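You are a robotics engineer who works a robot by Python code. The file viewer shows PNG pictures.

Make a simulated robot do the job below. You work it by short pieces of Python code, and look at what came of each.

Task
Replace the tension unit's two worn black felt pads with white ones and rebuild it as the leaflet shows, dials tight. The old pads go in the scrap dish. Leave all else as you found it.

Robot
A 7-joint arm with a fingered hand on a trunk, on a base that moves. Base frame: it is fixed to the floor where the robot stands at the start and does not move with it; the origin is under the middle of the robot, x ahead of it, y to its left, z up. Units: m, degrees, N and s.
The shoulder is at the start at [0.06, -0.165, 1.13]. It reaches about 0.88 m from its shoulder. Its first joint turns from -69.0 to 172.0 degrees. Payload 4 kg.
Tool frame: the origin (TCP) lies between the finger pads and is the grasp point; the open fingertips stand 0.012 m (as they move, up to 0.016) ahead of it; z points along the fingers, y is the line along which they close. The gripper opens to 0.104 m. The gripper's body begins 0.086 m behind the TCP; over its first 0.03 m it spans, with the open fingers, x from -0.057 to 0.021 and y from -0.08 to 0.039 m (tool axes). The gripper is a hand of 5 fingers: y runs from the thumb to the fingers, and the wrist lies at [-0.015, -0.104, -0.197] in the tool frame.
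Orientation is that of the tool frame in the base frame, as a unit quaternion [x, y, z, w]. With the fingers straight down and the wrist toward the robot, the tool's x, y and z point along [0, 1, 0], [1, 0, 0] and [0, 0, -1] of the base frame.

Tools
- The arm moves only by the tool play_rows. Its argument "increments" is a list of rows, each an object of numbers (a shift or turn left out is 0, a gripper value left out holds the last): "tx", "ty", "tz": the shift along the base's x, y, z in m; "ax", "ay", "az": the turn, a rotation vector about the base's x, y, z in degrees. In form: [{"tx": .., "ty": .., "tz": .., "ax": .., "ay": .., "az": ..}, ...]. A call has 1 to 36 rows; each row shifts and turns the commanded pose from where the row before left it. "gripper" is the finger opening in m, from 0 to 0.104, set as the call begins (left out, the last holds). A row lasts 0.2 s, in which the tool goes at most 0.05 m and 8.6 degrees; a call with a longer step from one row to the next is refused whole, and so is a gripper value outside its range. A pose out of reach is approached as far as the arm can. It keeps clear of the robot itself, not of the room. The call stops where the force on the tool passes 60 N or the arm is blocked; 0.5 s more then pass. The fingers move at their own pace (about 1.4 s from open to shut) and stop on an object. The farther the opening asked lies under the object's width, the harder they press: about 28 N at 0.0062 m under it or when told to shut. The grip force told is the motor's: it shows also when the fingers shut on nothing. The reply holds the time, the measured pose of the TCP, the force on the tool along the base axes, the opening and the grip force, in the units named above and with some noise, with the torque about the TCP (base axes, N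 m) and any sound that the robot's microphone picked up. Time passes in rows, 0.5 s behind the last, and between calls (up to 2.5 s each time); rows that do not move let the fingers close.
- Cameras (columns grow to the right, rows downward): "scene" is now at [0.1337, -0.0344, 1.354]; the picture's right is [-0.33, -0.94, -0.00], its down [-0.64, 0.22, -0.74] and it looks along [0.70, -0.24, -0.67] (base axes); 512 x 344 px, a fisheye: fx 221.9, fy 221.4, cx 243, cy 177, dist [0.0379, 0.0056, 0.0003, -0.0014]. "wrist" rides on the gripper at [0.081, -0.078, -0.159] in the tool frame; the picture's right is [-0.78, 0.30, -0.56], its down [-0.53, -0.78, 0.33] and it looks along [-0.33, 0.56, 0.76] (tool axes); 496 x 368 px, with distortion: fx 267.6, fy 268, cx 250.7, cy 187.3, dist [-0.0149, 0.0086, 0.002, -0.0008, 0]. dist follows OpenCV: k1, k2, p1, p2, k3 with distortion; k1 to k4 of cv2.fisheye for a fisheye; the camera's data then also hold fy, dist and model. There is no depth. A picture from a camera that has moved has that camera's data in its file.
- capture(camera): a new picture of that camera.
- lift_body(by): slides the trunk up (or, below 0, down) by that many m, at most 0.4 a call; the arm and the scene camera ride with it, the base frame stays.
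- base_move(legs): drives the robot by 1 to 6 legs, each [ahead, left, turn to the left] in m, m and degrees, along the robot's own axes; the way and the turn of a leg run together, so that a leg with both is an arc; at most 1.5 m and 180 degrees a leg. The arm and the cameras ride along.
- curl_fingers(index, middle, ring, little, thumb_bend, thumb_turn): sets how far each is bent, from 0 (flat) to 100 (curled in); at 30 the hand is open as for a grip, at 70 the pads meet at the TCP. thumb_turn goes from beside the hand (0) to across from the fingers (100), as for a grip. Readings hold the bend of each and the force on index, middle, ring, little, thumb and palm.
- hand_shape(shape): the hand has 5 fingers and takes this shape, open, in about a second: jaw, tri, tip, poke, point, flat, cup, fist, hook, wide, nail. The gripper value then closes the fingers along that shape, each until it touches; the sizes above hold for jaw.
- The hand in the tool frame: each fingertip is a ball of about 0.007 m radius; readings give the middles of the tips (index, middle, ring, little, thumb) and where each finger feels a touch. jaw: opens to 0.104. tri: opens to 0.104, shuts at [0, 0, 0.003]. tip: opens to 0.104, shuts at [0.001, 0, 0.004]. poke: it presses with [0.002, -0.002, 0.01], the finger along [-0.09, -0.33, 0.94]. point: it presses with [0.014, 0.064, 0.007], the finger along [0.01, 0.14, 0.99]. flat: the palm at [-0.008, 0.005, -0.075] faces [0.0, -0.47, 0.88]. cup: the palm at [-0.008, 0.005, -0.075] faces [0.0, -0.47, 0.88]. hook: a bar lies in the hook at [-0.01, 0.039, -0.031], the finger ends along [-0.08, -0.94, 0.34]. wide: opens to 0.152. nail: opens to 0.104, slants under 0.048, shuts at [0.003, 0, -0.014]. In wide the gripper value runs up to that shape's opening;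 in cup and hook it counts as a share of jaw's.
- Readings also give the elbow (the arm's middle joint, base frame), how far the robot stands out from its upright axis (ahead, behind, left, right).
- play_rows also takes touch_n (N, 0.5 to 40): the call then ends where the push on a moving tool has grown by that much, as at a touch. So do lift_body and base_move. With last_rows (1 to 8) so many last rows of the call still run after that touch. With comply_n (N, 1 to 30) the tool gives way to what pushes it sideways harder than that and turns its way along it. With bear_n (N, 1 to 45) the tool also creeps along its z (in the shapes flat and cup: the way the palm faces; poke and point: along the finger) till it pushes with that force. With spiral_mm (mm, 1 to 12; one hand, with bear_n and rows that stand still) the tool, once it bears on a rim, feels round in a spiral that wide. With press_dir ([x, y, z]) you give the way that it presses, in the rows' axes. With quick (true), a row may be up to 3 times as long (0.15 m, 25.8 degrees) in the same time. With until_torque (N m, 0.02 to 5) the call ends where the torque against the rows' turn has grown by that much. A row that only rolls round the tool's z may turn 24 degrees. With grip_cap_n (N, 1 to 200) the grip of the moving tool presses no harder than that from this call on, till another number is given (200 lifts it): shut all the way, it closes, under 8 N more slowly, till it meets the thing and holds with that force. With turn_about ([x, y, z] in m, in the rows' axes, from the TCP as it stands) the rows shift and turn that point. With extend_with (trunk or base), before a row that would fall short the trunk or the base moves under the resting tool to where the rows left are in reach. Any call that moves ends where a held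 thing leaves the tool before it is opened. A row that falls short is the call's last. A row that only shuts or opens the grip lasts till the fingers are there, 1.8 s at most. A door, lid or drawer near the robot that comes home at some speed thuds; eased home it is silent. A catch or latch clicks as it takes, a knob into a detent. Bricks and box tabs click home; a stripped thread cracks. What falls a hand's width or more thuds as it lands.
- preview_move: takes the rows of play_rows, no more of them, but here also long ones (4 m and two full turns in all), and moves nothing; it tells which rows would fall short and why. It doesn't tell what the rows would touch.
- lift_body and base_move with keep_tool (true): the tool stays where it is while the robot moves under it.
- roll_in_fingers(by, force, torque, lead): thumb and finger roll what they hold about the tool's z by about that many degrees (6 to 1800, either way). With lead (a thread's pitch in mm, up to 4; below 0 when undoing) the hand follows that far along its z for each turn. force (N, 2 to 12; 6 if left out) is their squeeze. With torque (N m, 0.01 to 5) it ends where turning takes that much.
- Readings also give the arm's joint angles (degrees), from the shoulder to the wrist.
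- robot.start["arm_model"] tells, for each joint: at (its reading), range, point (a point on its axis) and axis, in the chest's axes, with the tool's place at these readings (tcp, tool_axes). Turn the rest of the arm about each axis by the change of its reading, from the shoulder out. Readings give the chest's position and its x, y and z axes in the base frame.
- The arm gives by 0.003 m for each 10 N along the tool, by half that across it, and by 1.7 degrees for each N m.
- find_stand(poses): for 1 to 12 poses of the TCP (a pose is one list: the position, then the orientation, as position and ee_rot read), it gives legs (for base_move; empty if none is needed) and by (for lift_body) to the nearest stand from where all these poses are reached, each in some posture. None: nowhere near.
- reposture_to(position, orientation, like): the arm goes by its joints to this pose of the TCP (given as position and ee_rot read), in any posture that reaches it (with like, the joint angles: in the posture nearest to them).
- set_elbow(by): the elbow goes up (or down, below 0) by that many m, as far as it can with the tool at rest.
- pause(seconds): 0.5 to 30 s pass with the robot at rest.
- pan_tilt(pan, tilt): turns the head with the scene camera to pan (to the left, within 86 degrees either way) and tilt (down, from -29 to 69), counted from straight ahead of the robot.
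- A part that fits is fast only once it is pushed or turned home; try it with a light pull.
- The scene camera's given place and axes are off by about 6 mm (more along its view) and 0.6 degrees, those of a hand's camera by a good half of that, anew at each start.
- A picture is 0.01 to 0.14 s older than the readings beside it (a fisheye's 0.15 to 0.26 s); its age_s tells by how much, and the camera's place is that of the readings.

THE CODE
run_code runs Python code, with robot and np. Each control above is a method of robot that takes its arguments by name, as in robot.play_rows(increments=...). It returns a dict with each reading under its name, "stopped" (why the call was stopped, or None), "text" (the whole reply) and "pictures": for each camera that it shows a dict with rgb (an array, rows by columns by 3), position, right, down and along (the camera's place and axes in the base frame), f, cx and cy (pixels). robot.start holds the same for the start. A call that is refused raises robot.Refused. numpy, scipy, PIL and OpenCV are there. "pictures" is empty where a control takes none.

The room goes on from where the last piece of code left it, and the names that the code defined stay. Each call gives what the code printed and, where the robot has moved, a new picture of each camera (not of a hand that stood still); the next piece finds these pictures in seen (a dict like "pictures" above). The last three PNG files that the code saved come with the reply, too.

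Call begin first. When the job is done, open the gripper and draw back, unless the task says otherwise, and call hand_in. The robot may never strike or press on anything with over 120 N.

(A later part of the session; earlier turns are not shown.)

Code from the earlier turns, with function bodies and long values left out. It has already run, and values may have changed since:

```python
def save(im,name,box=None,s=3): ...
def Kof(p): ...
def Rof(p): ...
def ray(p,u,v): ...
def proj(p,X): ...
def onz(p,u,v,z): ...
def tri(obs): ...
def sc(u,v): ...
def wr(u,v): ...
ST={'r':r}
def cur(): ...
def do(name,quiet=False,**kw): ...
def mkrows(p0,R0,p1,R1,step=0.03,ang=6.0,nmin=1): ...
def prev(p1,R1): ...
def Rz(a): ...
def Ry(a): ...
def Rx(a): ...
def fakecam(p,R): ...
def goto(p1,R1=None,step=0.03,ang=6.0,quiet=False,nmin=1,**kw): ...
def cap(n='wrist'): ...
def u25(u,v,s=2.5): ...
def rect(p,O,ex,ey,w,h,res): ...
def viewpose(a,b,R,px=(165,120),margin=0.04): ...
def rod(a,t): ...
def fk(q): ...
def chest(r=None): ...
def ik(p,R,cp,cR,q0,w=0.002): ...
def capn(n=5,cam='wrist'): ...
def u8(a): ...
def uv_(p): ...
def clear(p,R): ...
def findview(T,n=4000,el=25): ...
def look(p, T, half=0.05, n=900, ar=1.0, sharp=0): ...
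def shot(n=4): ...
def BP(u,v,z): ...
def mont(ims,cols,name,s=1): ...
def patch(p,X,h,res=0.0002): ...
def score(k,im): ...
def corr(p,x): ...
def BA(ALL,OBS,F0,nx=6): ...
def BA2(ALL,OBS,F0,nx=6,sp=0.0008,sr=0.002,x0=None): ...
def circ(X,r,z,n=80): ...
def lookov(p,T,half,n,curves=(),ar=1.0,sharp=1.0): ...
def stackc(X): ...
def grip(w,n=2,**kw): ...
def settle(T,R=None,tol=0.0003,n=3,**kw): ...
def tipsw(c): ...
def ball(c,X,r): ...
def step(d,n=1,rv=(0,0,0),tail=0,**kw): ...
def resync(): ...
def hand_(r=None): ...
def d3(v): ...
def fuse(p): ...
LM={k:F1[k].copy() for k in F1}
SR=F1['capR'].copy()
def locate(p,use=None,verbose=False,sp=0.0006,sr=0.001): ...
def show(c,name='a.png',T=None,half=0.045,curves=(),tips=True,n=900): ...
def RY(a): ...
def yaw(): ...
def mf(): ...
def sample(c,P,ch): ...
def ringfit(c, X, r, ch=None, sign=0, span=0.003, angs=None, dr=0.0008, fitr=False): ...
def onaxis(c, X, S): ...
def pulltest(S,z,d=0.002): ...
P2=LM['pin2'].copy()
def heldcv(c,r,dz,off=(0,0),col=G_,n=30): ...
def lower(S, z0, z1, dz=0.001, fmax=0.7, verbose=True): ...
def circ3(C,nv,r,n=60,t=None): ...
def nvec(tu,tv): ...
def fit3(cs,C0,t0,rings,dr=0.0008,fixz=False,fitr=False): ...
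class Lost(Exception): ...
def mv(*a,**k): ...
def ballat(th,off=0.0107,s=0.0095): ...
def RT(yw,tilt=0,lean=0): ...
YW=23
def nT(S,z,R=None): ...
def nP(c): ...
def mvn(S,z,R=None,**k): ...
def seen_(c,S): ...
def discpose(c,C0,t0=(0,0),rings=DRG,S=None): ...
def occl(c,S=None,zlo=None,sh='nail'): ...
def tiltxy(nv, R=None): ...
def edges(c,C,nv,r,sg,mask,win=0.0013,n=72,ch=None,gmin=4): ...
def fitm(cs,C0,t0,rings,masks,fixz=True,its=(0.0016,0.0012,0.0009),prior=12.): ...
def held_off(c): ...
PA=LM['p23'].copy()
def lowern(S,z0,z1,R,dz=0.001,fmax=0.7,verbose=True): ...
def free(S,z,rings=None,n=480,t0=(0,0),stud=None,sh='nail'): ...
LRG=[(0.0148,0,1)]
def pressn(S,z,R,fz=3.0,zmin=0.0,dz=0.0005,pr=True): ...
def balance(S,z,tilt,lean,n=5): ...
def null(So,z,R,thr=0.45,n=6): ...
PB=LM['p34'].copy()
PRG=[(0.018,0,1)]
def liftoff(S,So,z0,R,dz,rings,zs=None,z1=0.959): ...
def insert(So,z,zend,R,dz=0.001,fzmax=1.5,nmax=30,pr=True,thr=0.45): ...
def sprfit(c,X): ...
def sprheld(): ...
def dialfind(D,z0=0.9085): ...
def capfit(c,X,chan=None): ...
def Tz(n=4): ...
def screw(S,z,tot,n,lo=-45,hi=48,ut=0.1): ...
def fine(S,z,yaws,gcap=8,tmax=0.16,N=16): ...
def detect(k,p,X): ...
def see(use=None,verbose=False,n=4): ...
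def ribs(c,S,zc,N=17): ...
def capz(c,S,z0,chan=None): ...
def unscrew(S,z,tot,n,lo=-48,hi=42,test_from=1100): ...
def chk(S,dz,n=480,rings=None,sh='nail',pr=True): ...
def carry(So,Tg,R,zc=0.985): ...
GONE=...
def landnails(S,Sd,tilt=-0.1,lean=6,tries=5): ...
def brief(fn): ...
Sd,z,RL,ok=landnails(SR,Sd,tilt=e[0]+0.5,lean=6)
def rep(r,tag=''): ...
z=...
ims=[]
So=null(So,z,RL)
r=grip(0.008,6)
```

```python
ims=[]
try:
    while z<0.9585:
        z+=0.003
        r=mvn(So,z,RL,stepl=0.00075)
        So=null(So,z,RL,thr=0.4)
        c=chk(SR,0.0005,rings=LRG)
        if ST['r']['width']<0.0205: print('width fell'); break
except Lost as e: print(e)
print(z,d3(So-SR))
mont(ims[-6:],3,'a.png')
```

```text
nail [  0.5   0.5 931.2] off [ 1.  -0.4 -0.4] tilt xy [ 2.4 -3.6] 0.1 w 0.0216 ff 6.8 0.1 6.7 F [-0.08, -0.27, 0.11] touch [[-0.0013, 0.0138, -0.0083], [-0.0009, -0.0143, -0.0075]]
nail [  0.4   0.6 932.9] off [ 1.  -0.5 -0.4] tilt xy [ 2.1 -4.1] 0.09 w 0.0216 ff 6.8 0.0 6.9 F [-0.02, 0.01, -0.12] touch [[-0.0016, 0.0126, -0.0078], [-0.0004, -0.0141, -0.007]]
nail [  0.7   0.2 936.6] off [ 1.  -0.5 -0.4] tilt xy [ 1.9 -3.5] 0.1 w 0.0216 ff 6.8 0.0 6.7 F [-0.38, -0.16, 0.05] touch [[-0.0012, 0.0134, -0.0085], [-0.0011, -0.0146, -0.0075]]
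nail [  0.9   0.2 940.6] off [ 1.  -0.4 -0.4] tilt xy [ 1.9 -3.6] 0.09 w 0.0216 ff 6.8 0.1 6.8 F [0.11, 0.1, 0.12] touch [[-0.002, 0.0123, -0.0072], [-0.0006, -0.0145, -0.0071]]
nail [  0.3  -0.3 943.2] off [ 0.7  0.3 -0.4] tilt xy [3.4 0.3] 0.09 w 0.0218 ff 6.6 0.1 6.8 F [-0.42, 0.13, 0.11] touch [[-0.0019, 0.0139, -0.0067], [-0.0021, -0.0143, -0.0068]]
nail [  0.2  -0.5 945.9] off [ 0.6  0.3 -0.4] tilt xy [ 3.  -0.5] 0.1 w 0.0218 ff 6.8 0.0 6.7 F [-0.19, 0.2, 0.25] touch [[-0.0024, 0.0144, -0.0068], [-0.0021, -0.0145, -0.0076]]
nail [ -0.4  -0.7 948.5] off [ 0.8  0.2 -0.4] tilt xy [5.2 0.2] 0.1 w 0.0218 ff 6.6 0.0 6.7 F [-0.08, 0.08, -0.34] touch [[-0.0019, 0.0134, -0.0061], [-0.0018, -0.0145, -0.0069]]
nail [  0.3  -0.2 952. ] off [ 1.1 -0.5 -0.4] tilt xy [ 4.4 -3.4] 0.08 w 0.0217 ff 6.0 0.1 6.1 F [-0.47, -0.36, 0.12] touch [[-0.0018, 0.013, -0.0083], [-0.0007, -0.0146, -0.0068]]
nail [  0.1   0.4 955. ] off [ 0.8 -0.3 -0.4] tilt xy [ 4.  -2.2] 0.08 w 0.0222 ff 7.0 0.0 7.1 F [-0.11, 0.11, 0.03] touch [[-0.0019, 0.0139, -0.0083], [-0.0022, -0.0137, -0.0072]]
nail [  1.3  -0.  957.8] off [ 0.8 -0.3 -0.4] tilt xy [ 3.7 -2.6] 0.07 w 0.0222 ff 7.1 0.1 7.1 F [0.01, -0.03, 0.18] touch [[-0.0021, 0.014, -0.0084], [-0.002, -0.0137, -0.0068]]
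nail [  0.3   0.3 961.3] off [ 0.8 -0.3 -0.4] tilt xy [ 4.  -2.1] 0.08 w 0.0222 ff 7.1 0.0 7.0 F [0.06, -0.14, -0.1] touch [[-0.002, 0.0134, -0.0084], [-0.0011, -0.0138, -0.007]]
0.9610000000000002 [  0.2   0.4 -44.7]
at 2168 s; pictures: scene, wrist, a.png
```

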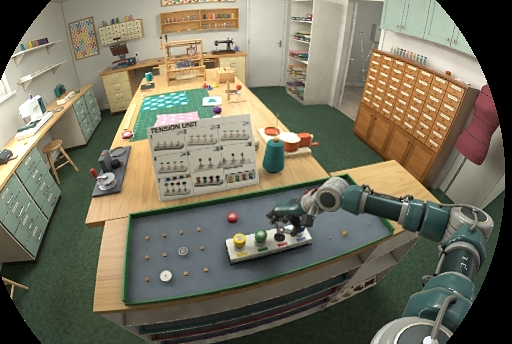

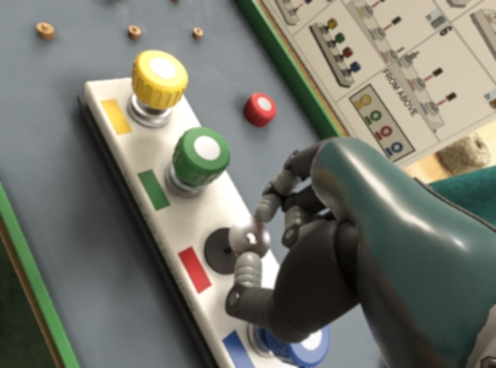

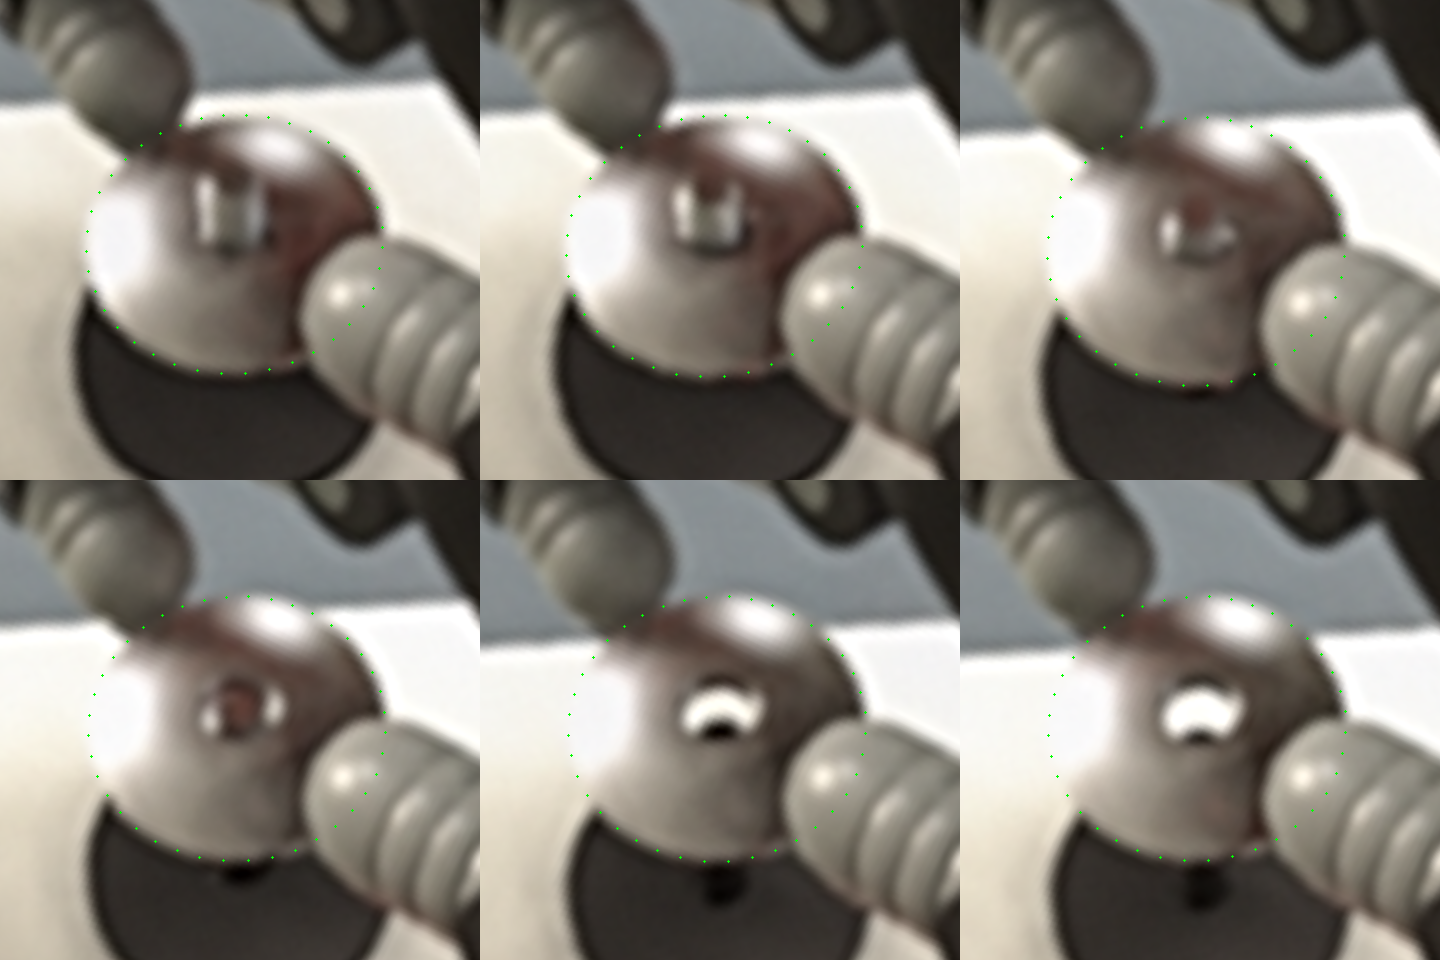

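```python
for fn in [carry,insert,held_off,chk,lower]: brief(fn)
print(d3(PB),d3(PA),d3(P2),GONE)
print({k:d3(np.array(v[:3])) if not isinstance(v,dict) else v for k,v in LM.items()})
```

```text
== carry (So, Tg, R, zc=0.985)


mvn So, zc R 0.006 ('stepl',) call_kw uv_ So call 0 binary_subscr a uv_ Tg call 0 binary_subscr b 
mvn a 1 binary_subscr -0.15 bool(<) to L1 BP 0.685 a 1 binary_subscr 0 call to L2 So zc, R 0.012 ('stepl',) call_kw 
b 1 binary_subscr -0.15 bool(<) to L3 mvn BP 0.685 b 1 binary_subscr 0 call zc, R 0.015 ('stepl',) call_kw 
mvn Tg, zc R 0.015 ('stepl',) call_kw None 
== insert (So, z, zend, R, dz=0.001, fzmax=1.5, nmax=30, pr=True, thr=0.45)


range nmax call get_iter extended_arg to L9 i 
mvn So, z R 3 0.001 ('tail', 'stepl') call_kw r 0.5 np array|self r 'mean force' binary_subscr call mf call + * f np array|self f 0 binary_subscr f 1 binary_subscr 0 build_list call d np linalg norm|self d call m 
pr to L2 print '  z' round z 4 call 'at' d3 So build_list (1, 1, 0) list_extend * S_ build_list (1, 1, 0) list_extend * - call None 2 binary_slice 'F' f round|self 2 call ST 'r' binary_subscr 'finger forces' binary_subscr 0 binary_subscr ST 'r' binary_subscr 'finger forces' binary_subscr 4 binary_subscr call 
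m, thr bool(>) to L3 So, d m / min 0.0007 0.0003 m 0.0002 * + call * + So 
f 2 binary_subscr fzmax 1.5 + bool(>) to L4 f 2 binary_subscr fzmax bool(>) to L5 m, thr bool(<=) to L5 So, z 'blocked' build_tuple swap return_value 
f 2 binary_subscr 0.7 bool(>) to L6 m, thr bool(>) to L6 extended_arg to L1 
m 1.2 bool(>) to L7 extended_arg to L1 
z, zend 1e-06 + bool(<=) to L8 So, z 'done' build_tuple swap return_value 
max zend, z dz - call z extended_arg to L1 
end_for 
So, z 'steps' build_tuple return_value 
== held_off (c)


c 'C' binary_subscr nP c call - o 0 o 2 store_subscr o return_value 
== chk (S, dz, n=480, rings=None, sh='nail', pr=True)


rings copy to L1 DRG rings 
see call c nP c call P occl c, S P 2 binary_subscr dz + sh call m ST 'r' binary_subscr r_ np array|self r_ 'fingertips' binary_subscr call ft, ft (0, 1) binary_subscr ft (4, 1) binary_subscr + 2 / 0.7 * y0 
fitm c, P 0 0 dz build_list + c 'TR' binary_subscr apply|self 0.0003 y0 0 build_list call build_list (1, 1, 0) list_extend * + (0, 0) rings, m call unpack_sequence C, nv s 
pr to L8 print 'nail' seen_ c, S to L2 S to L3 P call 'off' c 'TR' binary_subscr inv|self call apply|self C, P - call 1000 * round|self 1 call 'tilt xy' tiltxy nv call round s 2 call 'w' r_ 'width' binary_subscr 'ff' r_ 'finger forces' binary_subscr 0 binary_subscr r_ 'finger forces' binary_subscr 1 binary_subscr r_ 'finger forces' binary_subscr 4 binary_subscr 'F' r_ 'mean force' binary_subscr 'touch' r_ get|self 'touch' call to L6 (0, 4) get_iter i swap build_list swap get_iter to L5 i, r_ 'touch' binary_subscr i binary_subscr list_append to L4 end_for swap i to L7 None call 
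ims append|self show c None P 0.024 n False rings get_iter g swap build_list swap get_iter to L12 g circ3 C, nv len g call 3 bool(>) to L10 g 3 binary_subscr to L11 0 * + nv g 0 binary_subscr 40 call G_ build_tuple list_append to L9 end_for swap g ('T', 'half', 'n', 'tips', 'curves') call_kw call C, c 'C' store_subscr nv, c 'nv' store_subscr c return_value 
swap 
swap i reraise 
swap 
swap g reraise 
== lower (S, z0, z1, dz=0.001, fmax=0.7, verbose=True)


z0 z None out 
z, z1 1e-06 + bool(>) to L6 
max z1, z dz - call z mv build_list S None 2 binary_slice list_extend z list_append 4 ('tail',) call_kw r np array|self r get|self 'mean force' r 'contact_force' binary_subscr call call f 
f 2 binary_subscr fmax bool(>) to L2 mf call f 
verbose to L3 print '  z' round z 4 call f call 
f 2 binary_subscr fmax bool(>) to L4 np hypot|self f 0 binary_subscr f 1 binary_subscr call 3 bool(>) to L5 z True build_tuple return_value 
z, z1 1e-06 + bool(>) to L6 to L1 
z False build_tuple return_value 
[741.5   4.8 891.9] [661.4  67.1 891.9] [ 578.6 -487.   891.6] {'p23', 'pin2', 'padR', 'capR'}
{'padL': array([581.3, 129.7, 898.2]), 'padR': array([580.7,   5.3, 898.2]), 'capY': array([ 620.2, -110.9,  969.4]), 'capG': array([ 619.9, -177. ,  969.3]), 'capR': array([ 619.5, -243.3,  969. ]), 'labY': array([ 592.2, -110.7,  920.7]), 'labG': array([ 591.9, -176.7,  920.4]), 'labR': array([ 591.6, -242.7,  920.4]), 'labB': array([ 591. , -308.7,  921.6]), 'p31': array([743.8, 191.8, 889.8]), 'p32': array([742.2, 129. , 891.7]), 'p33': array([741.9,  66.9, 891.8]), 'p34': array([741.5,   4.8, 891.9]), 'p21': array([662.6, 192. , 890.3]), 'p22': array([661.9, 129.4, 891.4]), 'p23': array([661.4,  67.1, 891.9]), 'p24': array([661.2,   5.1, 892.1]), 'p13': array([581.1,  67.4, 891.6]), 'pin1':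 array([ 579. , -425.1,  891.6]), 'pin2': array([ 578.6, -487. ,  891.6]), 'pin3': array([ 578.3, -549. ,  891.4])}
at 2168 s; pictures: none, as the robot has not moved
```

```python
ims=[]
ho=held_off(c); print(ho)
carry(So,PB-ho,RL)
c=chk(PB,0.0005,rings=LRG)
mvn(PB-ho,0.93,RL,stepl=0.01)
c=chk(PB,0.0005,rings=LRG)
mvn(PB-ho,0.910,RL,stepl=0.005)
c=chk(PB,0.0005,rings=LRG)
mont(ims,3,'a.png')
```

```text
[-0.0006  0.0005  0.    ]
nail [  1.4  -1.2 984.1] off [ 0.4  0.4 -0.5] tilt xy [4.  2.7] 0.01 w 0.0222 ff 7.1 0.0 7.1 F [0.23, -0.32, 0.38] touch [[-0.0018, 0.0137, -0.0082], [-0.0024, -0.015, -0.0065]]
nail [  0.3  -1.9 929. ] off [ 0.6 -0.2 -0.4] tilt xy [ 3.3 -2.7] 0.11 w 0.0222 ff 7.1 0.1 7.1 F [0.23, 0.18, -0.3] touch [[-0.002, 0.0143, -0.0076], [-0.0016, -0.0135, -0.0074]]
nail [  0.2  -0.9 909.7] off [ 0.7 -0.1 -0.4] tilt xy [ 3.9 -2. ] 0.1 w 0.0222 ff 7.1 0.0 7.1 F [0.27, -0.23, -0.45] touch [[-0.0022, 0.0139, -0.0085], [-0.0019, -0.0134, -0.0078]]
at 2179 s; pictures: scene, wrist, a.png
```

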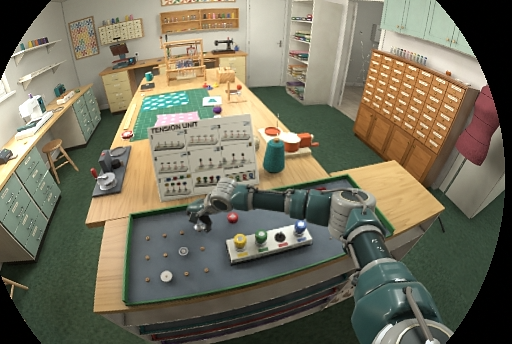

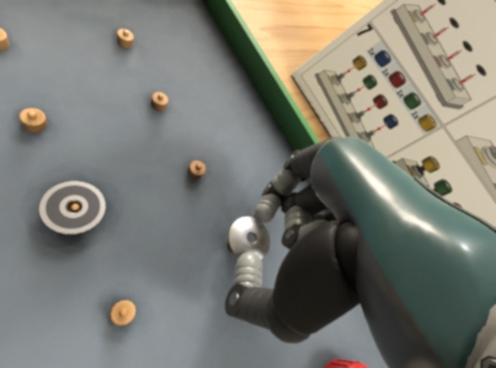

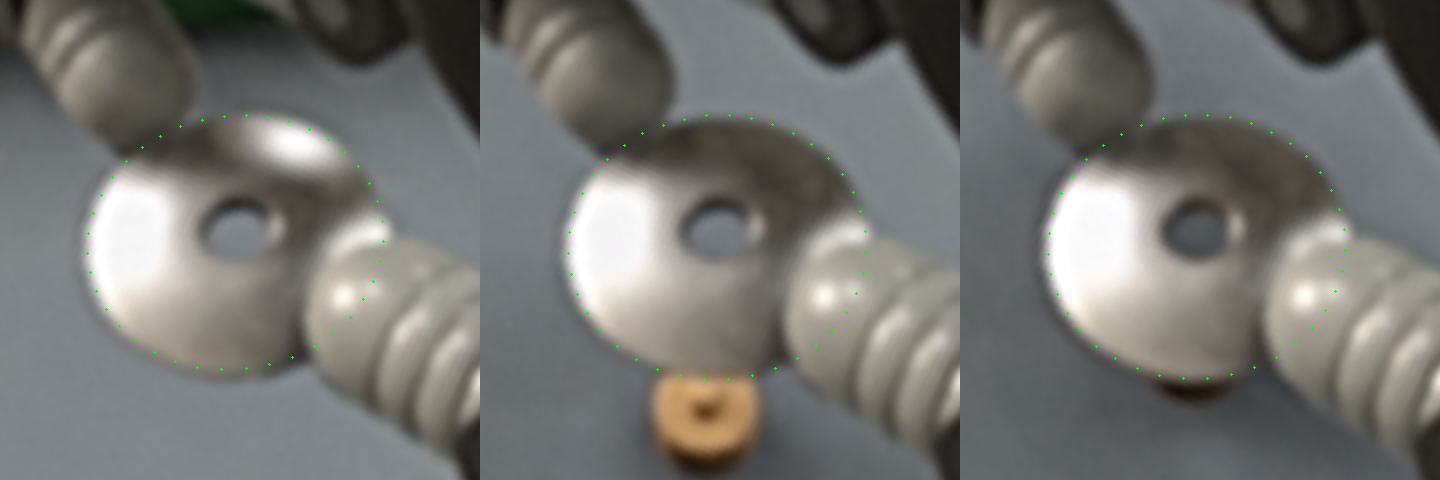

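```python
ims=[]
S_=PB
So,z,why=insert(PB-ho,0.903,0.893,RL,dz=0.001,fzmax=0.7)
print(z,why)
c=chk(PB,0.0005,rings=LRG)
mont(ims,1,'a.png')
```

```text
z 0.903 at [ 0.7 -0.4] F [ 0.08 -0.12 -0.08] 7.1 7.1
  z 0.902 at [ 0.7 -0.4] F [ 0.29 -0.14 -0.03] 7.1 7.2
  z 0.901 at [ 0.7 -0.4] F [ 0.04 -0.04 -0.02] 7.0 7.1
  z 0.9 at [ 0.7 -0.4] F [ 0.22 -0.08 -0.16] 6.5 6.4
  z 0.899 at [ 0.7 -0.4] F [-0.16 -0.08 -0.05] 6.5 6.5
  z 0.898 at [ 0.7 -0.4] F [-0.11  0.05 -0.34] 6.4 6.5
  z 0.897 at [ 0.7 -0.4] F [ 0.01 -0.12 -0.06] 7.8 7.8
  z 0.896 at [ 0.7 -0.4] F [ 0.02 -0.27 -0.11] 7.9 8.0
  z 0.895 at [ 0.7 -0.4] F [-0.1   0.1   0.46] 8.1 8.1
  z 0.894 at [ 0.7 -0.4] F [ 0.26 -0.41  1.32] 8.1 8.3
  z 0.894 at [ 1.  -0.7] F [0.03 0.62 1.6 ] 8.0 7.7
  z 0.894 at [ 0.9 -0.3] F [ 0.28 -0.5   1.68] 7.0 7.0
  z 0.894 at [ 1.2 -0.6] F [ 0.19 -0.61  1.84] 7.1 7.1
  z 0.894 at [ 1.4 -1. ] F [-0.11  0.46  1.68] 7.0 6.7
  z 0.894 at [ 1.2 -0.6] F [0.05 0.24 1.48] 7.0 6.9
0.894 blocked
nail [  0.3  -1.2 894.9] off [ 0.7  0.1 -0.4] tilt xy [ 1.9 -3.4] 0.09 w 0.0218 ff 7.1 0.1 6.8 F [0.31, 0.22, 1.48] touch [[-0.0023, 0.0129, -0.0078], [-0.0008, -0.0138, -0.0072]]
at 2205 s; pictures: scene, wrist, a.png
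```

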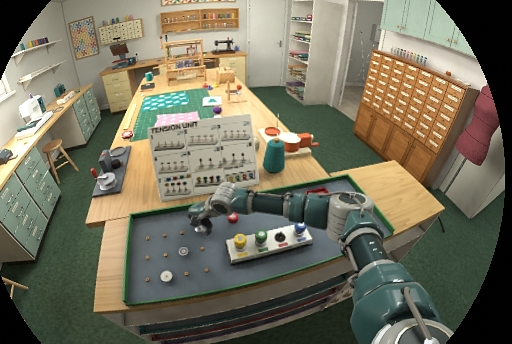

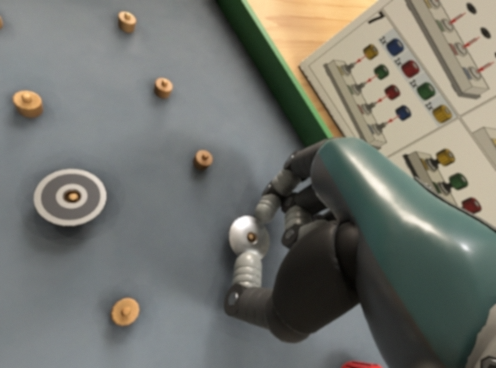

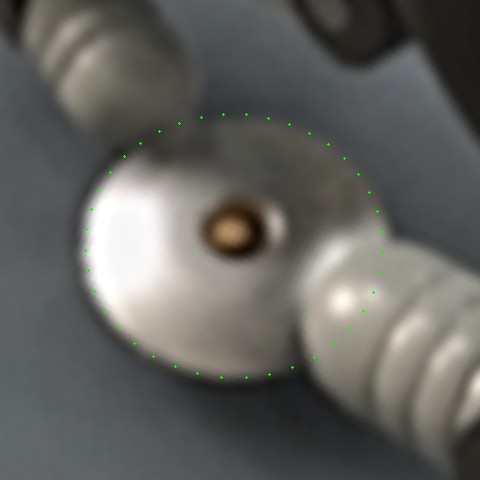

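```python
mvn(So,0.8948,RL)
grip(0.030,5); grip(0.042,4)
mvn(So,0.905,RL,stepl=0.003)
GONE|={'p34'}
ims=[]
mvn(So,0.99,RL,stepl=0.015)
RL=RT(YW,-0.2,6)
grip(0.046,1)
carry(So,SR,RL,zc=0.99)
mvn(SR,0.965,RL,stepl=0.008)
c=see(); print(seen_(c,SR))
mvn(SR,0.935,RL,stepl=0.005)
brief(free)
c=free(SR,0.9244,rings=PRG)
mont(ims,1,'a.png')
```

```text
[  0.9   0.9 965.4]
== free (S, z, rings=None, n=480, t0=(0, 0), stud=None, sh='nail')


rings copy to L1 DRG rings see call c occl c, stud z, sh call m fitm c np array|self S 0 binary_subscr S 1 binary_subscr z build_list call t0, rings m call unpack_sequence C, nv s 
print 'free off' d3 C np array|self S 0 binary_subscr S 1 binary_subscr z build_list call - call 'tilt xy' tiltxy nv call round s 2 call call 
ims append|self show c None S 0 binary_subscr S 1 binary_subscr z build_list 0.026 n False rings get_iter g swap build_list swap get_iter to L5 g circ3 C, nv len g call 3 bool(>) to L3 g 3 binary_subscr to L4 0 * + nv, g 0 binary_subscr 40 call G_ build_tuple list_append to L2 end_for swap g ('T', 'half', 'n', 'tips', 'curves') call_kw call C, c 'C' store_subscr nv, c 'nv' store_subscr c return_value 
swap 
swap g reraise 
free off [-1.1  0.4 -0. ] tilt xy [ 1.3 -3. ] 0.09
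at 2222 s; pictures: scene, wrist, a.png
```

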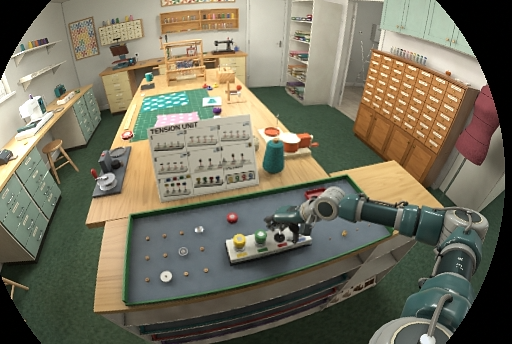

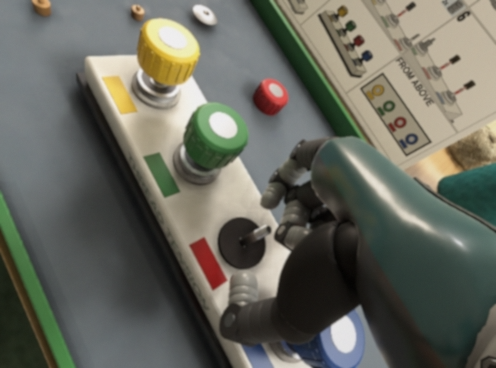

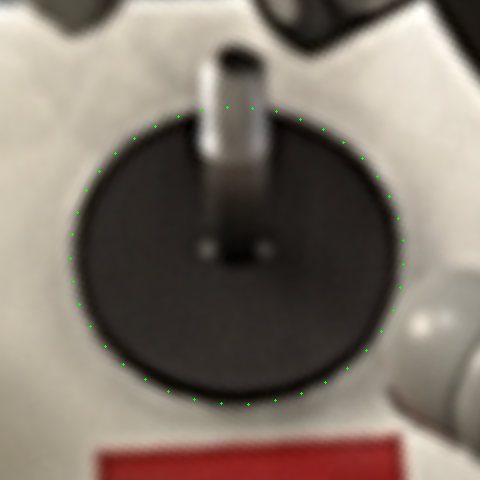

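```python
ims=[]
RL=RT(YW,-0.6,6)
mvn(SR,0.926,RL,stepl=0.003)
c=see(); print(seen_(c,SR))
z=pressn(SR,0.9230,RL,fz=1.0,zmin=0.918)
r=grip(0.018,10,grip_cap_n=4); rep(r)
So=null(SR.copy(),z,RL)
for i in range(3):
    z+=0.001
    r=mvn(So,z,RL,tail=3); rep(r,round(z,4))
So=null(So,z,RL)
c=chk(SR,0.002,rings=PRG)
mont(ims,1,'a.png')
```

```text
[ -0.6  -0.3 925.5]
   0.922 [-0.46, 0.41, 1.51] 0.0 0.0 1.7 None [-0.0019, -0.0256, -0.0056]
 w 0.028 gf 3.6 F [0.38, -0.2, 1.41] ff 4.1 2.0 touch [-0.001, 0.0148, -0.008] [-0.0008, -0.0177, -0.0075] tips [0.0019, 0.0201, -0.0133] [0.0027, -0.0238, -0.0151] z 0.9153
0.923 w 0.028 gf 4.4 F [0.63, -0.3, 0.17] ff 4.4 3.5 touch [-0.0013, 0.0145, -0.0077] [0.002, -0.0192, -0.0086] tips [0.003, 0.0182, -0.0135] [0.0022, -0.0251, -0.0151] z 0.9146
0.924 w 0.0279 gf 3.8 F [1.97, -0.48, -0.88] ff 4.3 2.7 touch [-0.0007, 0.0142, -0.0085] [0.0032, -0.0189, -0.0085] tips [0.003, 0.0182, -0.0135] [0.0022, -0.0251, -0.0151] z 0.9169
0.925 w 0.0282 gf 4.0 F [1.39, 0.35, -0.7] ff 4.2 2.7 touch [-0.0009, 0.016, -0.0085] [-0.0006, -0.0188, -0.0076] tips [0.003, 0.0182, -0.0135] [0.0022, -0.0251, -0.0151] z 0.9184
nail [  3.1   0.  924.7] off [ 1.2 -1.8 -1.9] tilt xy [12.6 -4.8] 0.08 w 0.0254 ff 6.5 0.1 6.8 F [0.0, -0.45, -0.09] touch [[-0.0023, 0.0148, -0.0073], [-0.0005, -0.0199, -0.0068]]
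at 2238 s; pictures: scene, wrist, a.png
```

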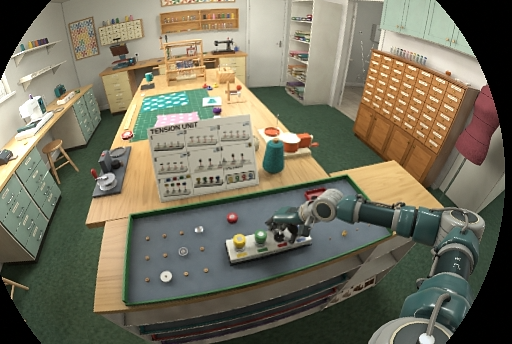

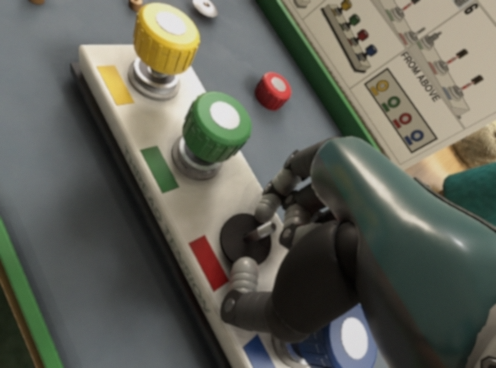

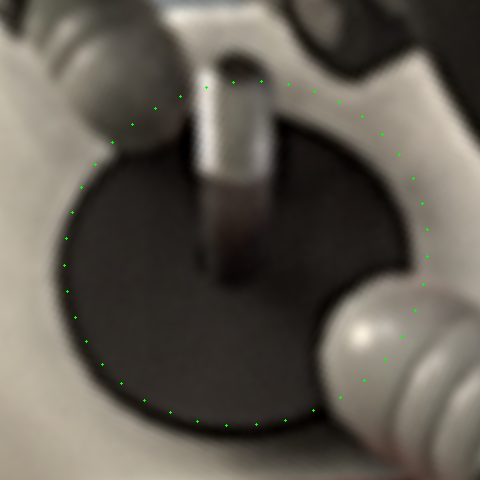

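```python
ims=[]
rep(ST['r'])
try:
    while z<0.938:
        z+=0.003
        r=mvn(So,z,RL,stepl=0.00075)
        So=null(So,z,RL,thr=0.4)
        c=chk(SR,0.002,rings=PRG)
        if ST['r']['width']<0.0225: print('width fell'); break
except Lost as e: print(e)
print(z,d3(So-SR))
mont(ims[-6:],3,'a.png')
```

```text
w 0.0254 gf 4.4 F [0.0, -0.45, -0.09] ff 6.5 6.8 touch [-0.0023, 0.0148, -0.0073] [-0.0005, -0.0199, -0.0068] tips [0.0028, 0.0185, -0.013] [0.0035, -0.0242, -0.0136] z 0.9174
nail [  3.4   0.3 927.3] off [-0.7 -2.1 -2.1] tilt xy [ 3.3 -3.6] 0.21 w 0.0243 ff 6.7 0.1 7.2 F [-0.82, -0.02, -0.21] touch [[-0.0018, 0.0135, -0.0072], [-0.0011, -0.0185, -0.0062]]
STOP: stopped in row 1: the held thing left the tool; the commanded pose is now the measured one
  off by [-1.2 -2.2 -1.2]
stopped in row 1: the held thing left the tool; the commanded pose is now the measured one
0.9310000000000002 [ 2.1 -0.1  0. ]
at 2246 s; pictures: scene, wrist, a.png
```

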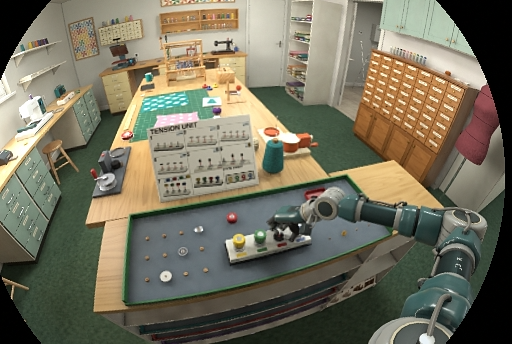

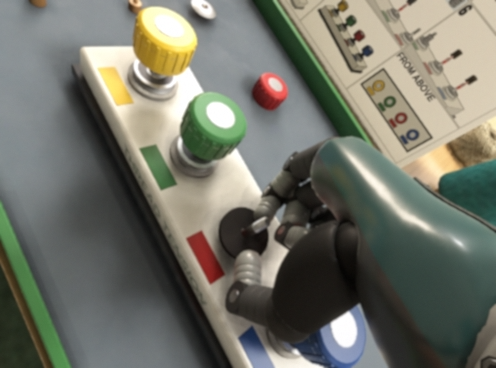

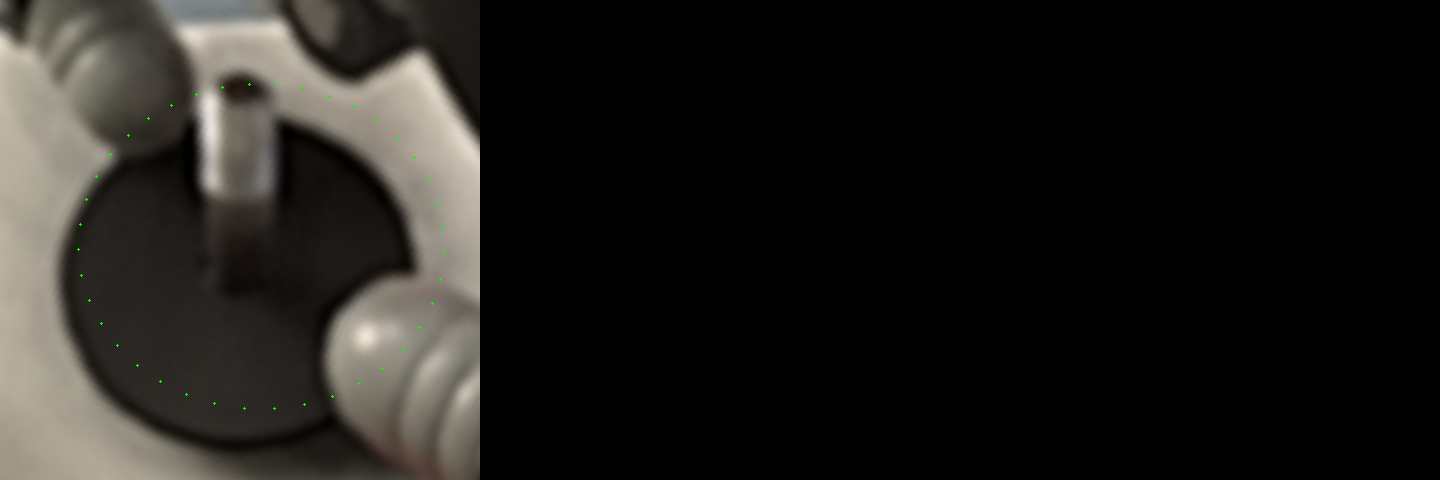

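```python
ims=[]
r=grip(0.038,6); print(r['width'])
RL=RT(YW,0.2,6)
mvn(SR,0.931,RL,stepl=0.003)
c=free(SR,0.9244,rings=PRG,stud=SR)
print(seen_(c,SR))
Sd=c['C'].copy(); Sd[2]=0
Sd=0.5*(Sd+SR*[1,1,0])
mvn(Sd,0.926,RL,stepl=0.002)
c=see(); print(seen_(c,SR))
z=pressn(Sd,0.9235,RL,fz=2.0,zmin=0.918)
z,tilt=balance(Sd,z,0.2,6,4)
RL=RT(YW,tilt,6)
rep(ST['r'])
mont(ims,1,'a.png')
```

```text
0.0376
free off [-0.5  0.7 -0. ] tilt xy [-3.1  1.2] 0.11
[  0.5   0.9 932.2]
[ -0.4   1.3 926.5]
   0.921 [0.17, 0.27, 0.65] 0.5 0.0 0.1 [0.0045, 0.0213, -0.0054] None
   0.9205 [-0.31, -0.36, 2.35] 2.4 0.0 0.0 [0.0048, 0.023, -0.0067] None
  tilt -0.4 0.9202 [-0.66, -0.32, 4.05] [1.7, 0.1, 0.0, 0.0, 2.4, 0.1] [[0.0057, 0.0223, -0.0063], None, None, None, [-0.0026, -0.0258, -0.0065]]
 w 0.0378 gf 0.1 F [-0.66, -0.32, 4.05] ff 1.7 2.4 touch [0.0057, 0.0223, -0.0063] [-0.0026, -0.0258, -0.0065] tips [0.0013, 0.026, -0.0146] [0.0003, -0.0278, -0.0151] z 0.9144
at 2259 s; pictures: scene, wrist, a.png
```

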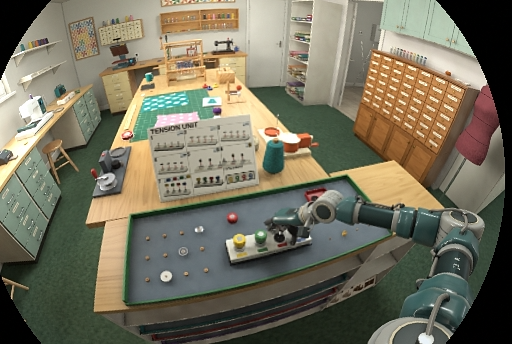

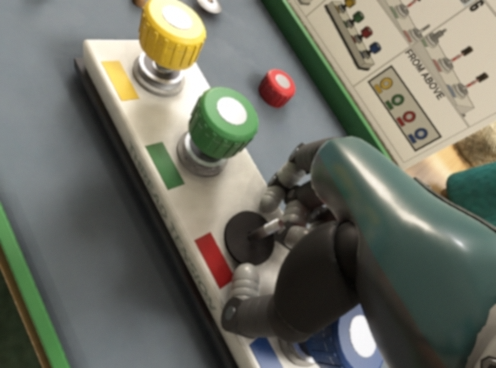

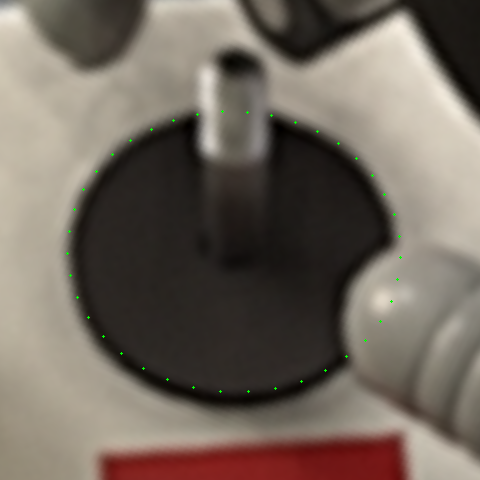

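```python
ims=[]
z=0.9205
mvn(Sd,z,RL)
r=grip(0.016,12,grip_cap_n=5); rep(r)
So=Sd.copy()
for i in range(6):
    z+=0.0007
    r=mvn(So,z,RL,tail=3); 
    if i>=2: So=null(So,z,RL,thr=0.6,n=2)
    rep(ST['r'],round(z,4))
So=null(So,z,RL)
c=chk(SR,0.003,rings=PRG)
mont(ims,1,'a.png')
```

```text
w 0.0315 gf 4.9 F [-0.5, -0.94, 3.57] ff 4.1 5.9 touch [0.0041, 0.0174, -0.0111] [0.0028, -0.0191, -0.0091] tips [0.0022, 0.0233, -0.0138] [0.0022, -0.0232, -0.0148] z 0.9139
0.9212 w 0.0314 gf 5.1 F [-1.18, -1.36, 2.6] ff 3.6 5.9 touch [0.0034, 0.0179, -0.011] [0.004, -0.0182, -0.009] tips [0.0022, 0.0233, -0.0138] [0.0022, -0.0232, -0.0148] z 0.914
0.9219 w 0.0312 gf 5.0 F [-1.31, -2.36, 0.15] ff 2.6 5.2 touch [0.0029, 0.0178, -0.0104] [0.004, -0.018, -0.0081] tips [0.0024, 0.022, -0.0137] [0.0022, -0.0232, -0.0148] z 0.9144
0.9226 w 0.0294 gf 4.8 F None ff 3.9 4.9 touch [0.0028, 0.0182, -0.0088] [0.0046, -0.0179, -0.0079] tips [0.0021, 0.0221, -0.013] [0.003, -0.0225, -0.0153] z 0.9149
0.9233 w 0.0306 gf 2.7 F None ff 2.2 2.0 touch [0.002, 0.0188, -0.0086] [0.0054, -0.0164, -0.0095] tips [0.0018, 0.0227, -0.0139] [0.0023, -0.0224, -0.0143] z 0.9153
0.924 w 0.0306 gf 2.9 F [0.12, -0.06, 0.03] ff 2.1 2.0 touch [0.0016, 0.0192, -0.0088] [0.0046, -0.0169, -0.0085] tips [0.0018, 0.0227, -0.0139] [0.0023, -0.0224, -0.0143] z 0.9157
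0.9247 w 0.0306 gf 3.3 F [0.37, -0.31, -0.37] ff 1.8 1.5 touch [0.0018, 0.0187, -0.0075] [0.0049, -0.0176, -0.0087] tips [0.0018, 0.0227, -0.0139] [0.0015, -0.0226, -0.0161] z 0.9171
nail [ -1.2  -0.2 924.2] off [ 1.5 -0.2 -2.9] tilt xy [ 1.1 -1.7] 0.09 w 0.0306 ff 1.7 0.0 1.6 F [0.4, -0.18, 0.08] touch [[0.002, 0.0188, -0.0082], [0.0051, -0.0168, -0.0094]]
at 2274 s; pictures: scene, wrist, a.png
```

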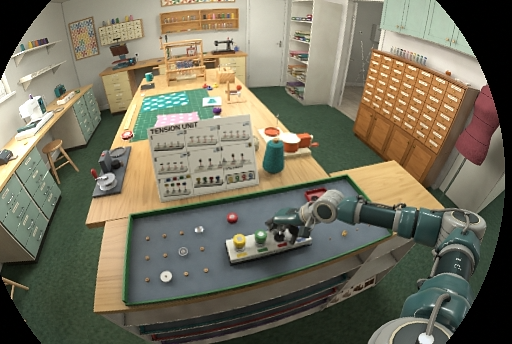

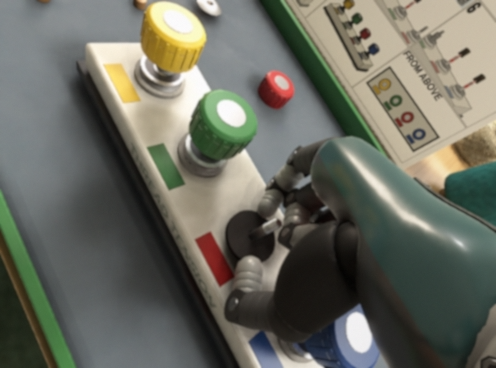

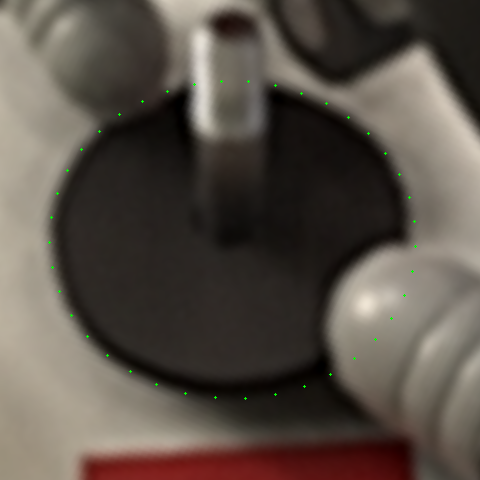

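```python
ims=[]
try:
    while z<0.9595:
        z+=0.003
        r=mvn(So,z,RL,stepl=0.00075)
        So=null(So,z,RL,thr=0.4)
        c=chk(SR,0.003,rings=PRG)
        if ST['r']['width']<0.0275: print('width fell'); break
except Lost as e: print(e)
print(z,d3(So-SR))
mont(ims[-6:],3,'a.png')
```

```text
nail [ -0.1  -1.  927.2] off [ 1.4  0.2 -2.9] tilt xy [-3.4  2.5] 0.11 w 0.0301 ff 2.3 0.0 2.2 F [-0.08, 0.05, -0.15] touch [[0.0012, 0.0186, -0.0079], [0.0059, -0.0177, -0.0078]]
nail [  0.3  -1.3 930.6] off [ 1.2  0.9 -2.9] tilt xy [12.5 -0.2] 0.05 w 0.0278 ff 2.3 0.1 2.6 F [0.27, -1.15, -0.26] touch [[0.0002, 0.018, -0.0077], [-0.0014, -0.0148, -0.0087]]
nail [  1.5  -2.2 932.6] off [ 2.2 -0.4 -2.8] tilt xy [11.6 -2.9] 0.36 w 0.0281 ff 2.7 0.1 2.3 F [0.39, -0.78, 0.34] touch [[0.001, 0.0167, -0.0082], [0.0026, -0.0166, -0.008]]
STOP: stopped in row 5: the held thing left the tool; the commanded pose is now the measured one
  off by [-0.6 -0.2 -1.9]
stopped in row 5: the held thing left the tool; the commanded pose is now the measured one
0.9367000000000002 [   1.1   -2.1 -969.2]
at 2291 s; pictures: scene, wrist, a.png
```

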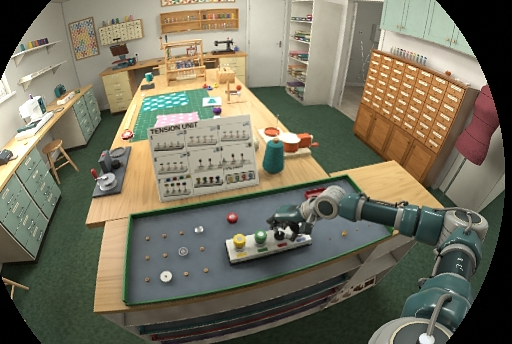

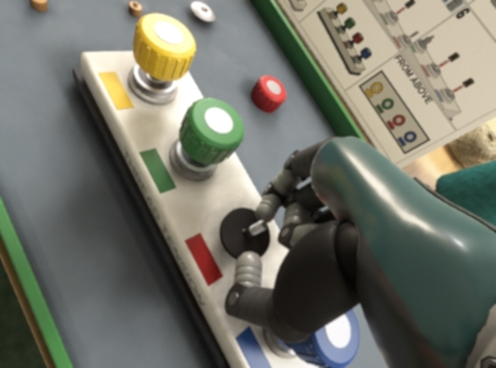

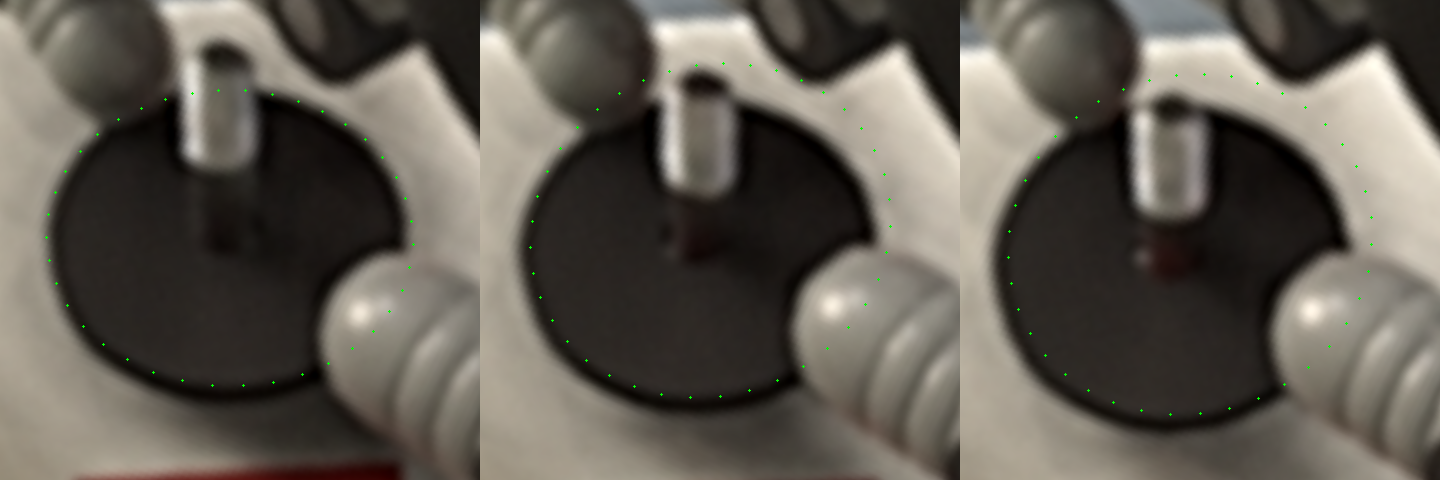

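```python
ims=[]
rep(ST['r'])
r=grip(0.040,6); print(r['width'])
mvn(SR,0.945,RL,stepl=0.003)
c=free(SR,0.9244,rings=PRG,stud=SR)
mont(ims,1,'a.png')
```

```text
w 0.0228 gf 3.5 F None ff 0.2 2.1 touch [0.0027, 0.0175, -0.0065] [0.0037, -0.0145, -0.0072] tips [0.0032, 0.0181, -0.0143] [0.0026, -0.0199, -0.0148] z 0.928
0.0397
free off [-0.8  0.1 -0. ] tilt xy [ 1.1 -2.4] 0.1
at 2295 s; pictures: scene, wrist, a.png
```

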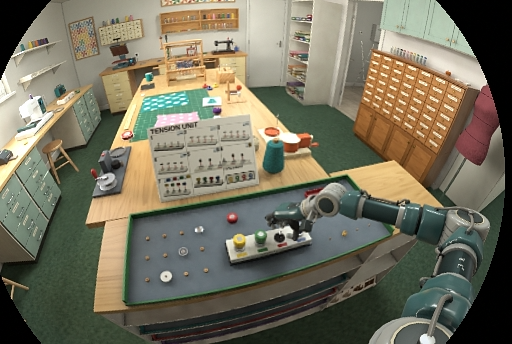

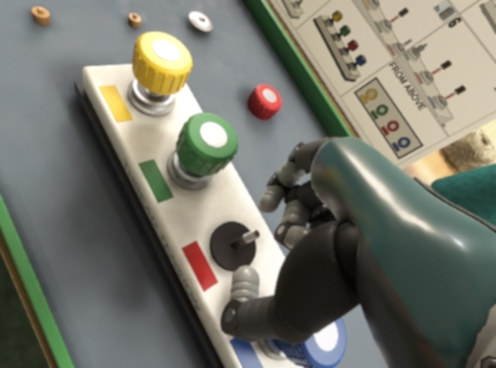

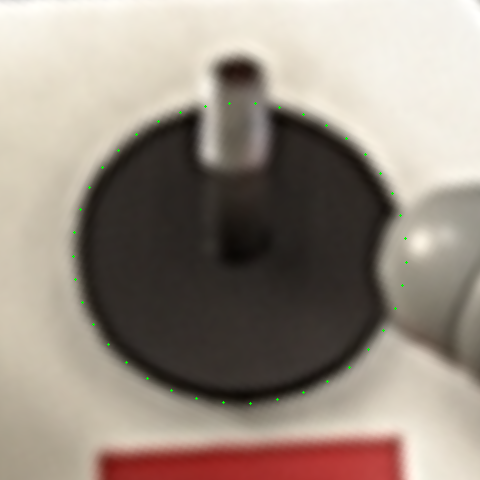

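```python
ims=[]
RL=RT(YW,-0.4,6)
r=grip(0.036,6); print(r['width'])
mvn(SR,0.934,RL,stepl=0.003)
Cs=[]
for i in range(2):
    c=free(SR,0.9244,rings=PRG,stud=SR); Cs.append(c['C'])
C=np.mean(Cs,0)
tx=RL.apply([1,0,0])*[1,1,0]; ty=RL.apply([0,1,0])*[1,1,0]
Sd=C*[1,1,0]+0.0008*tx+0.0003*ty
for i in range(2):
    mvn(Sd,0.927,RL,stepl=0.002)
    c=see(); print(seen_(c,Sd))
z=pressn(Sd,0.9235,RL,fz=1.5,zmin=0.918)
z,tilt=balance(Sd,z,-0.4,6,4)
RL=RT(YW,tilt,6)
rep(ST['r'],z)
c=see(); print(seen_(c,Sd))
mont(ims,2,'a.png')
```

```text
0.0375
free off [-1.   0.1 -0. ] tilt xy [ 0.9 -3. ] 0.1
free off [-1.   0.2 -0. ] tilt xy [ 0.8 -3. ] 0.09
[ -0.    0.7 926.6]
[  0.5   0.6 926.8]
   0.921 [0.31, 0.1, 0.64] 0.5 0.0 0.1 [0.0056, 0.0209, -0.0061] None
   0.9205 [-0.6, -0.03, 2.06] 0.2 0.0 2.3 None [-0.003, -0.0256, -0.0077]
  tilt 0.2 0.9205 [-0.18, -0.24, 1.39] [1.7, 0.0, 0.0, 0.1, 0.1, 0.0] [[0.0045, 0.0215, -0.0072], None, None, None, None]
  tilt -0.4 0.9202 [-0.01, -0.38, 2.13] [2.3, 0.0, 0.1, 0.0, 0.3, 0.0] [[0.0053, 0.0216, -0.0066], None, None, None, None]
  tilt -1.0 0.9202 [0.08, 0.28, 2.5] [1.3, 0.0, 0.1, 0.0, 1.2, 0.1] [[0.0054, 0.0214, -0.0057], None, None, None, [-0.0027, -0.0295, -0.0071]]
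0.9202000000000004 w 0.0358 gf 0.1 F [0.08, 0.28, 2.5] ff 1.3 1.2 touch [0.0054, 0.0214, -0.0057] [-0.0027, -0.0295, -0.0071] tips [0.0023, 0.0251, -0.0134] [0.0011, -0.0258, -0.0155] z 0.9135
[ -0.3  -0.  921.6]
at 2312 s; pictures: scene, wrist, a.png
```

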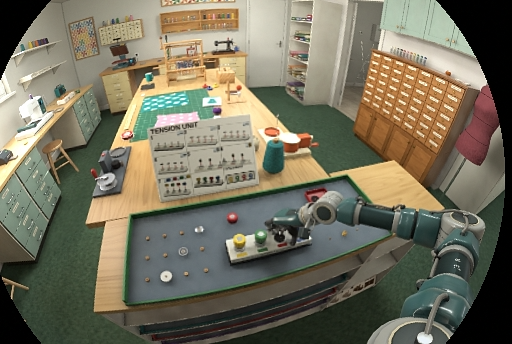

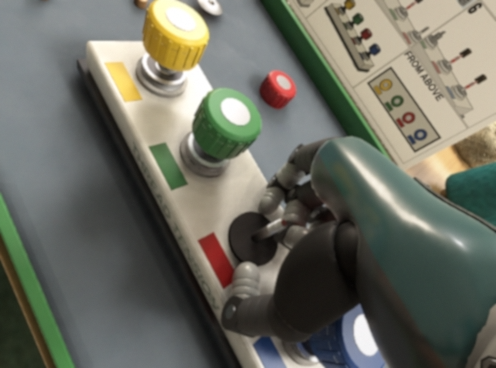

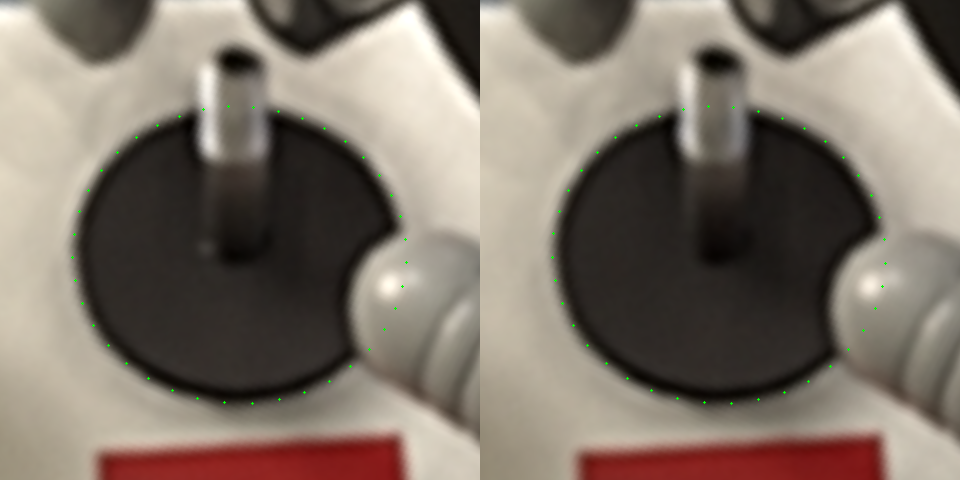

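```python
RL=RT(YW,-0.4,6)
z=0.9212
r=mvn(Sd,z,RL,tail=3); rep(r)
r=grip(0.0298,10,grip_cap_n=6); rep(r)
So=null(Sd.copy(),z,RL,thr=0.5,n=3); rep(ST['r']); print(d3(So-Sd))
```

```text
w 0.0362 gf 0.1 F [-0.57, 0.68, 2.75] ff 0.0 3.0 touch None [-0.0026, -0.0261, -0.0072] tips [0.0011, 0.0259, -0.0138] [0.0017, -0.0264, -0.0151] z 0.9138
 w 0.0297 gf 0.8 F [0.13, -0.67, 2.23] ff 1.2 2.1 touch [0.001, 0.0178, -0.0096] [0.0012, -0.0175, -0.0097] tips [0.0018, 0.0218, -0.0143] [0.0021, -0.0221, -0.0152] z 0.9136
 w 0.0298 gf 0.6 F [-0.28, 0.33, 2.27] ff 1.5 1.6 touch [0.0016, 0.0168, -0.01] [0.0014, -0.0176, -0.0112] tips [0.0018, 0.0218, -0.0143] [0.0014, -0.023, -0.0148] z 0.9134
[ 0.8 -0.4  0. ]
at 2318 s; pictures: scene, wrist
```

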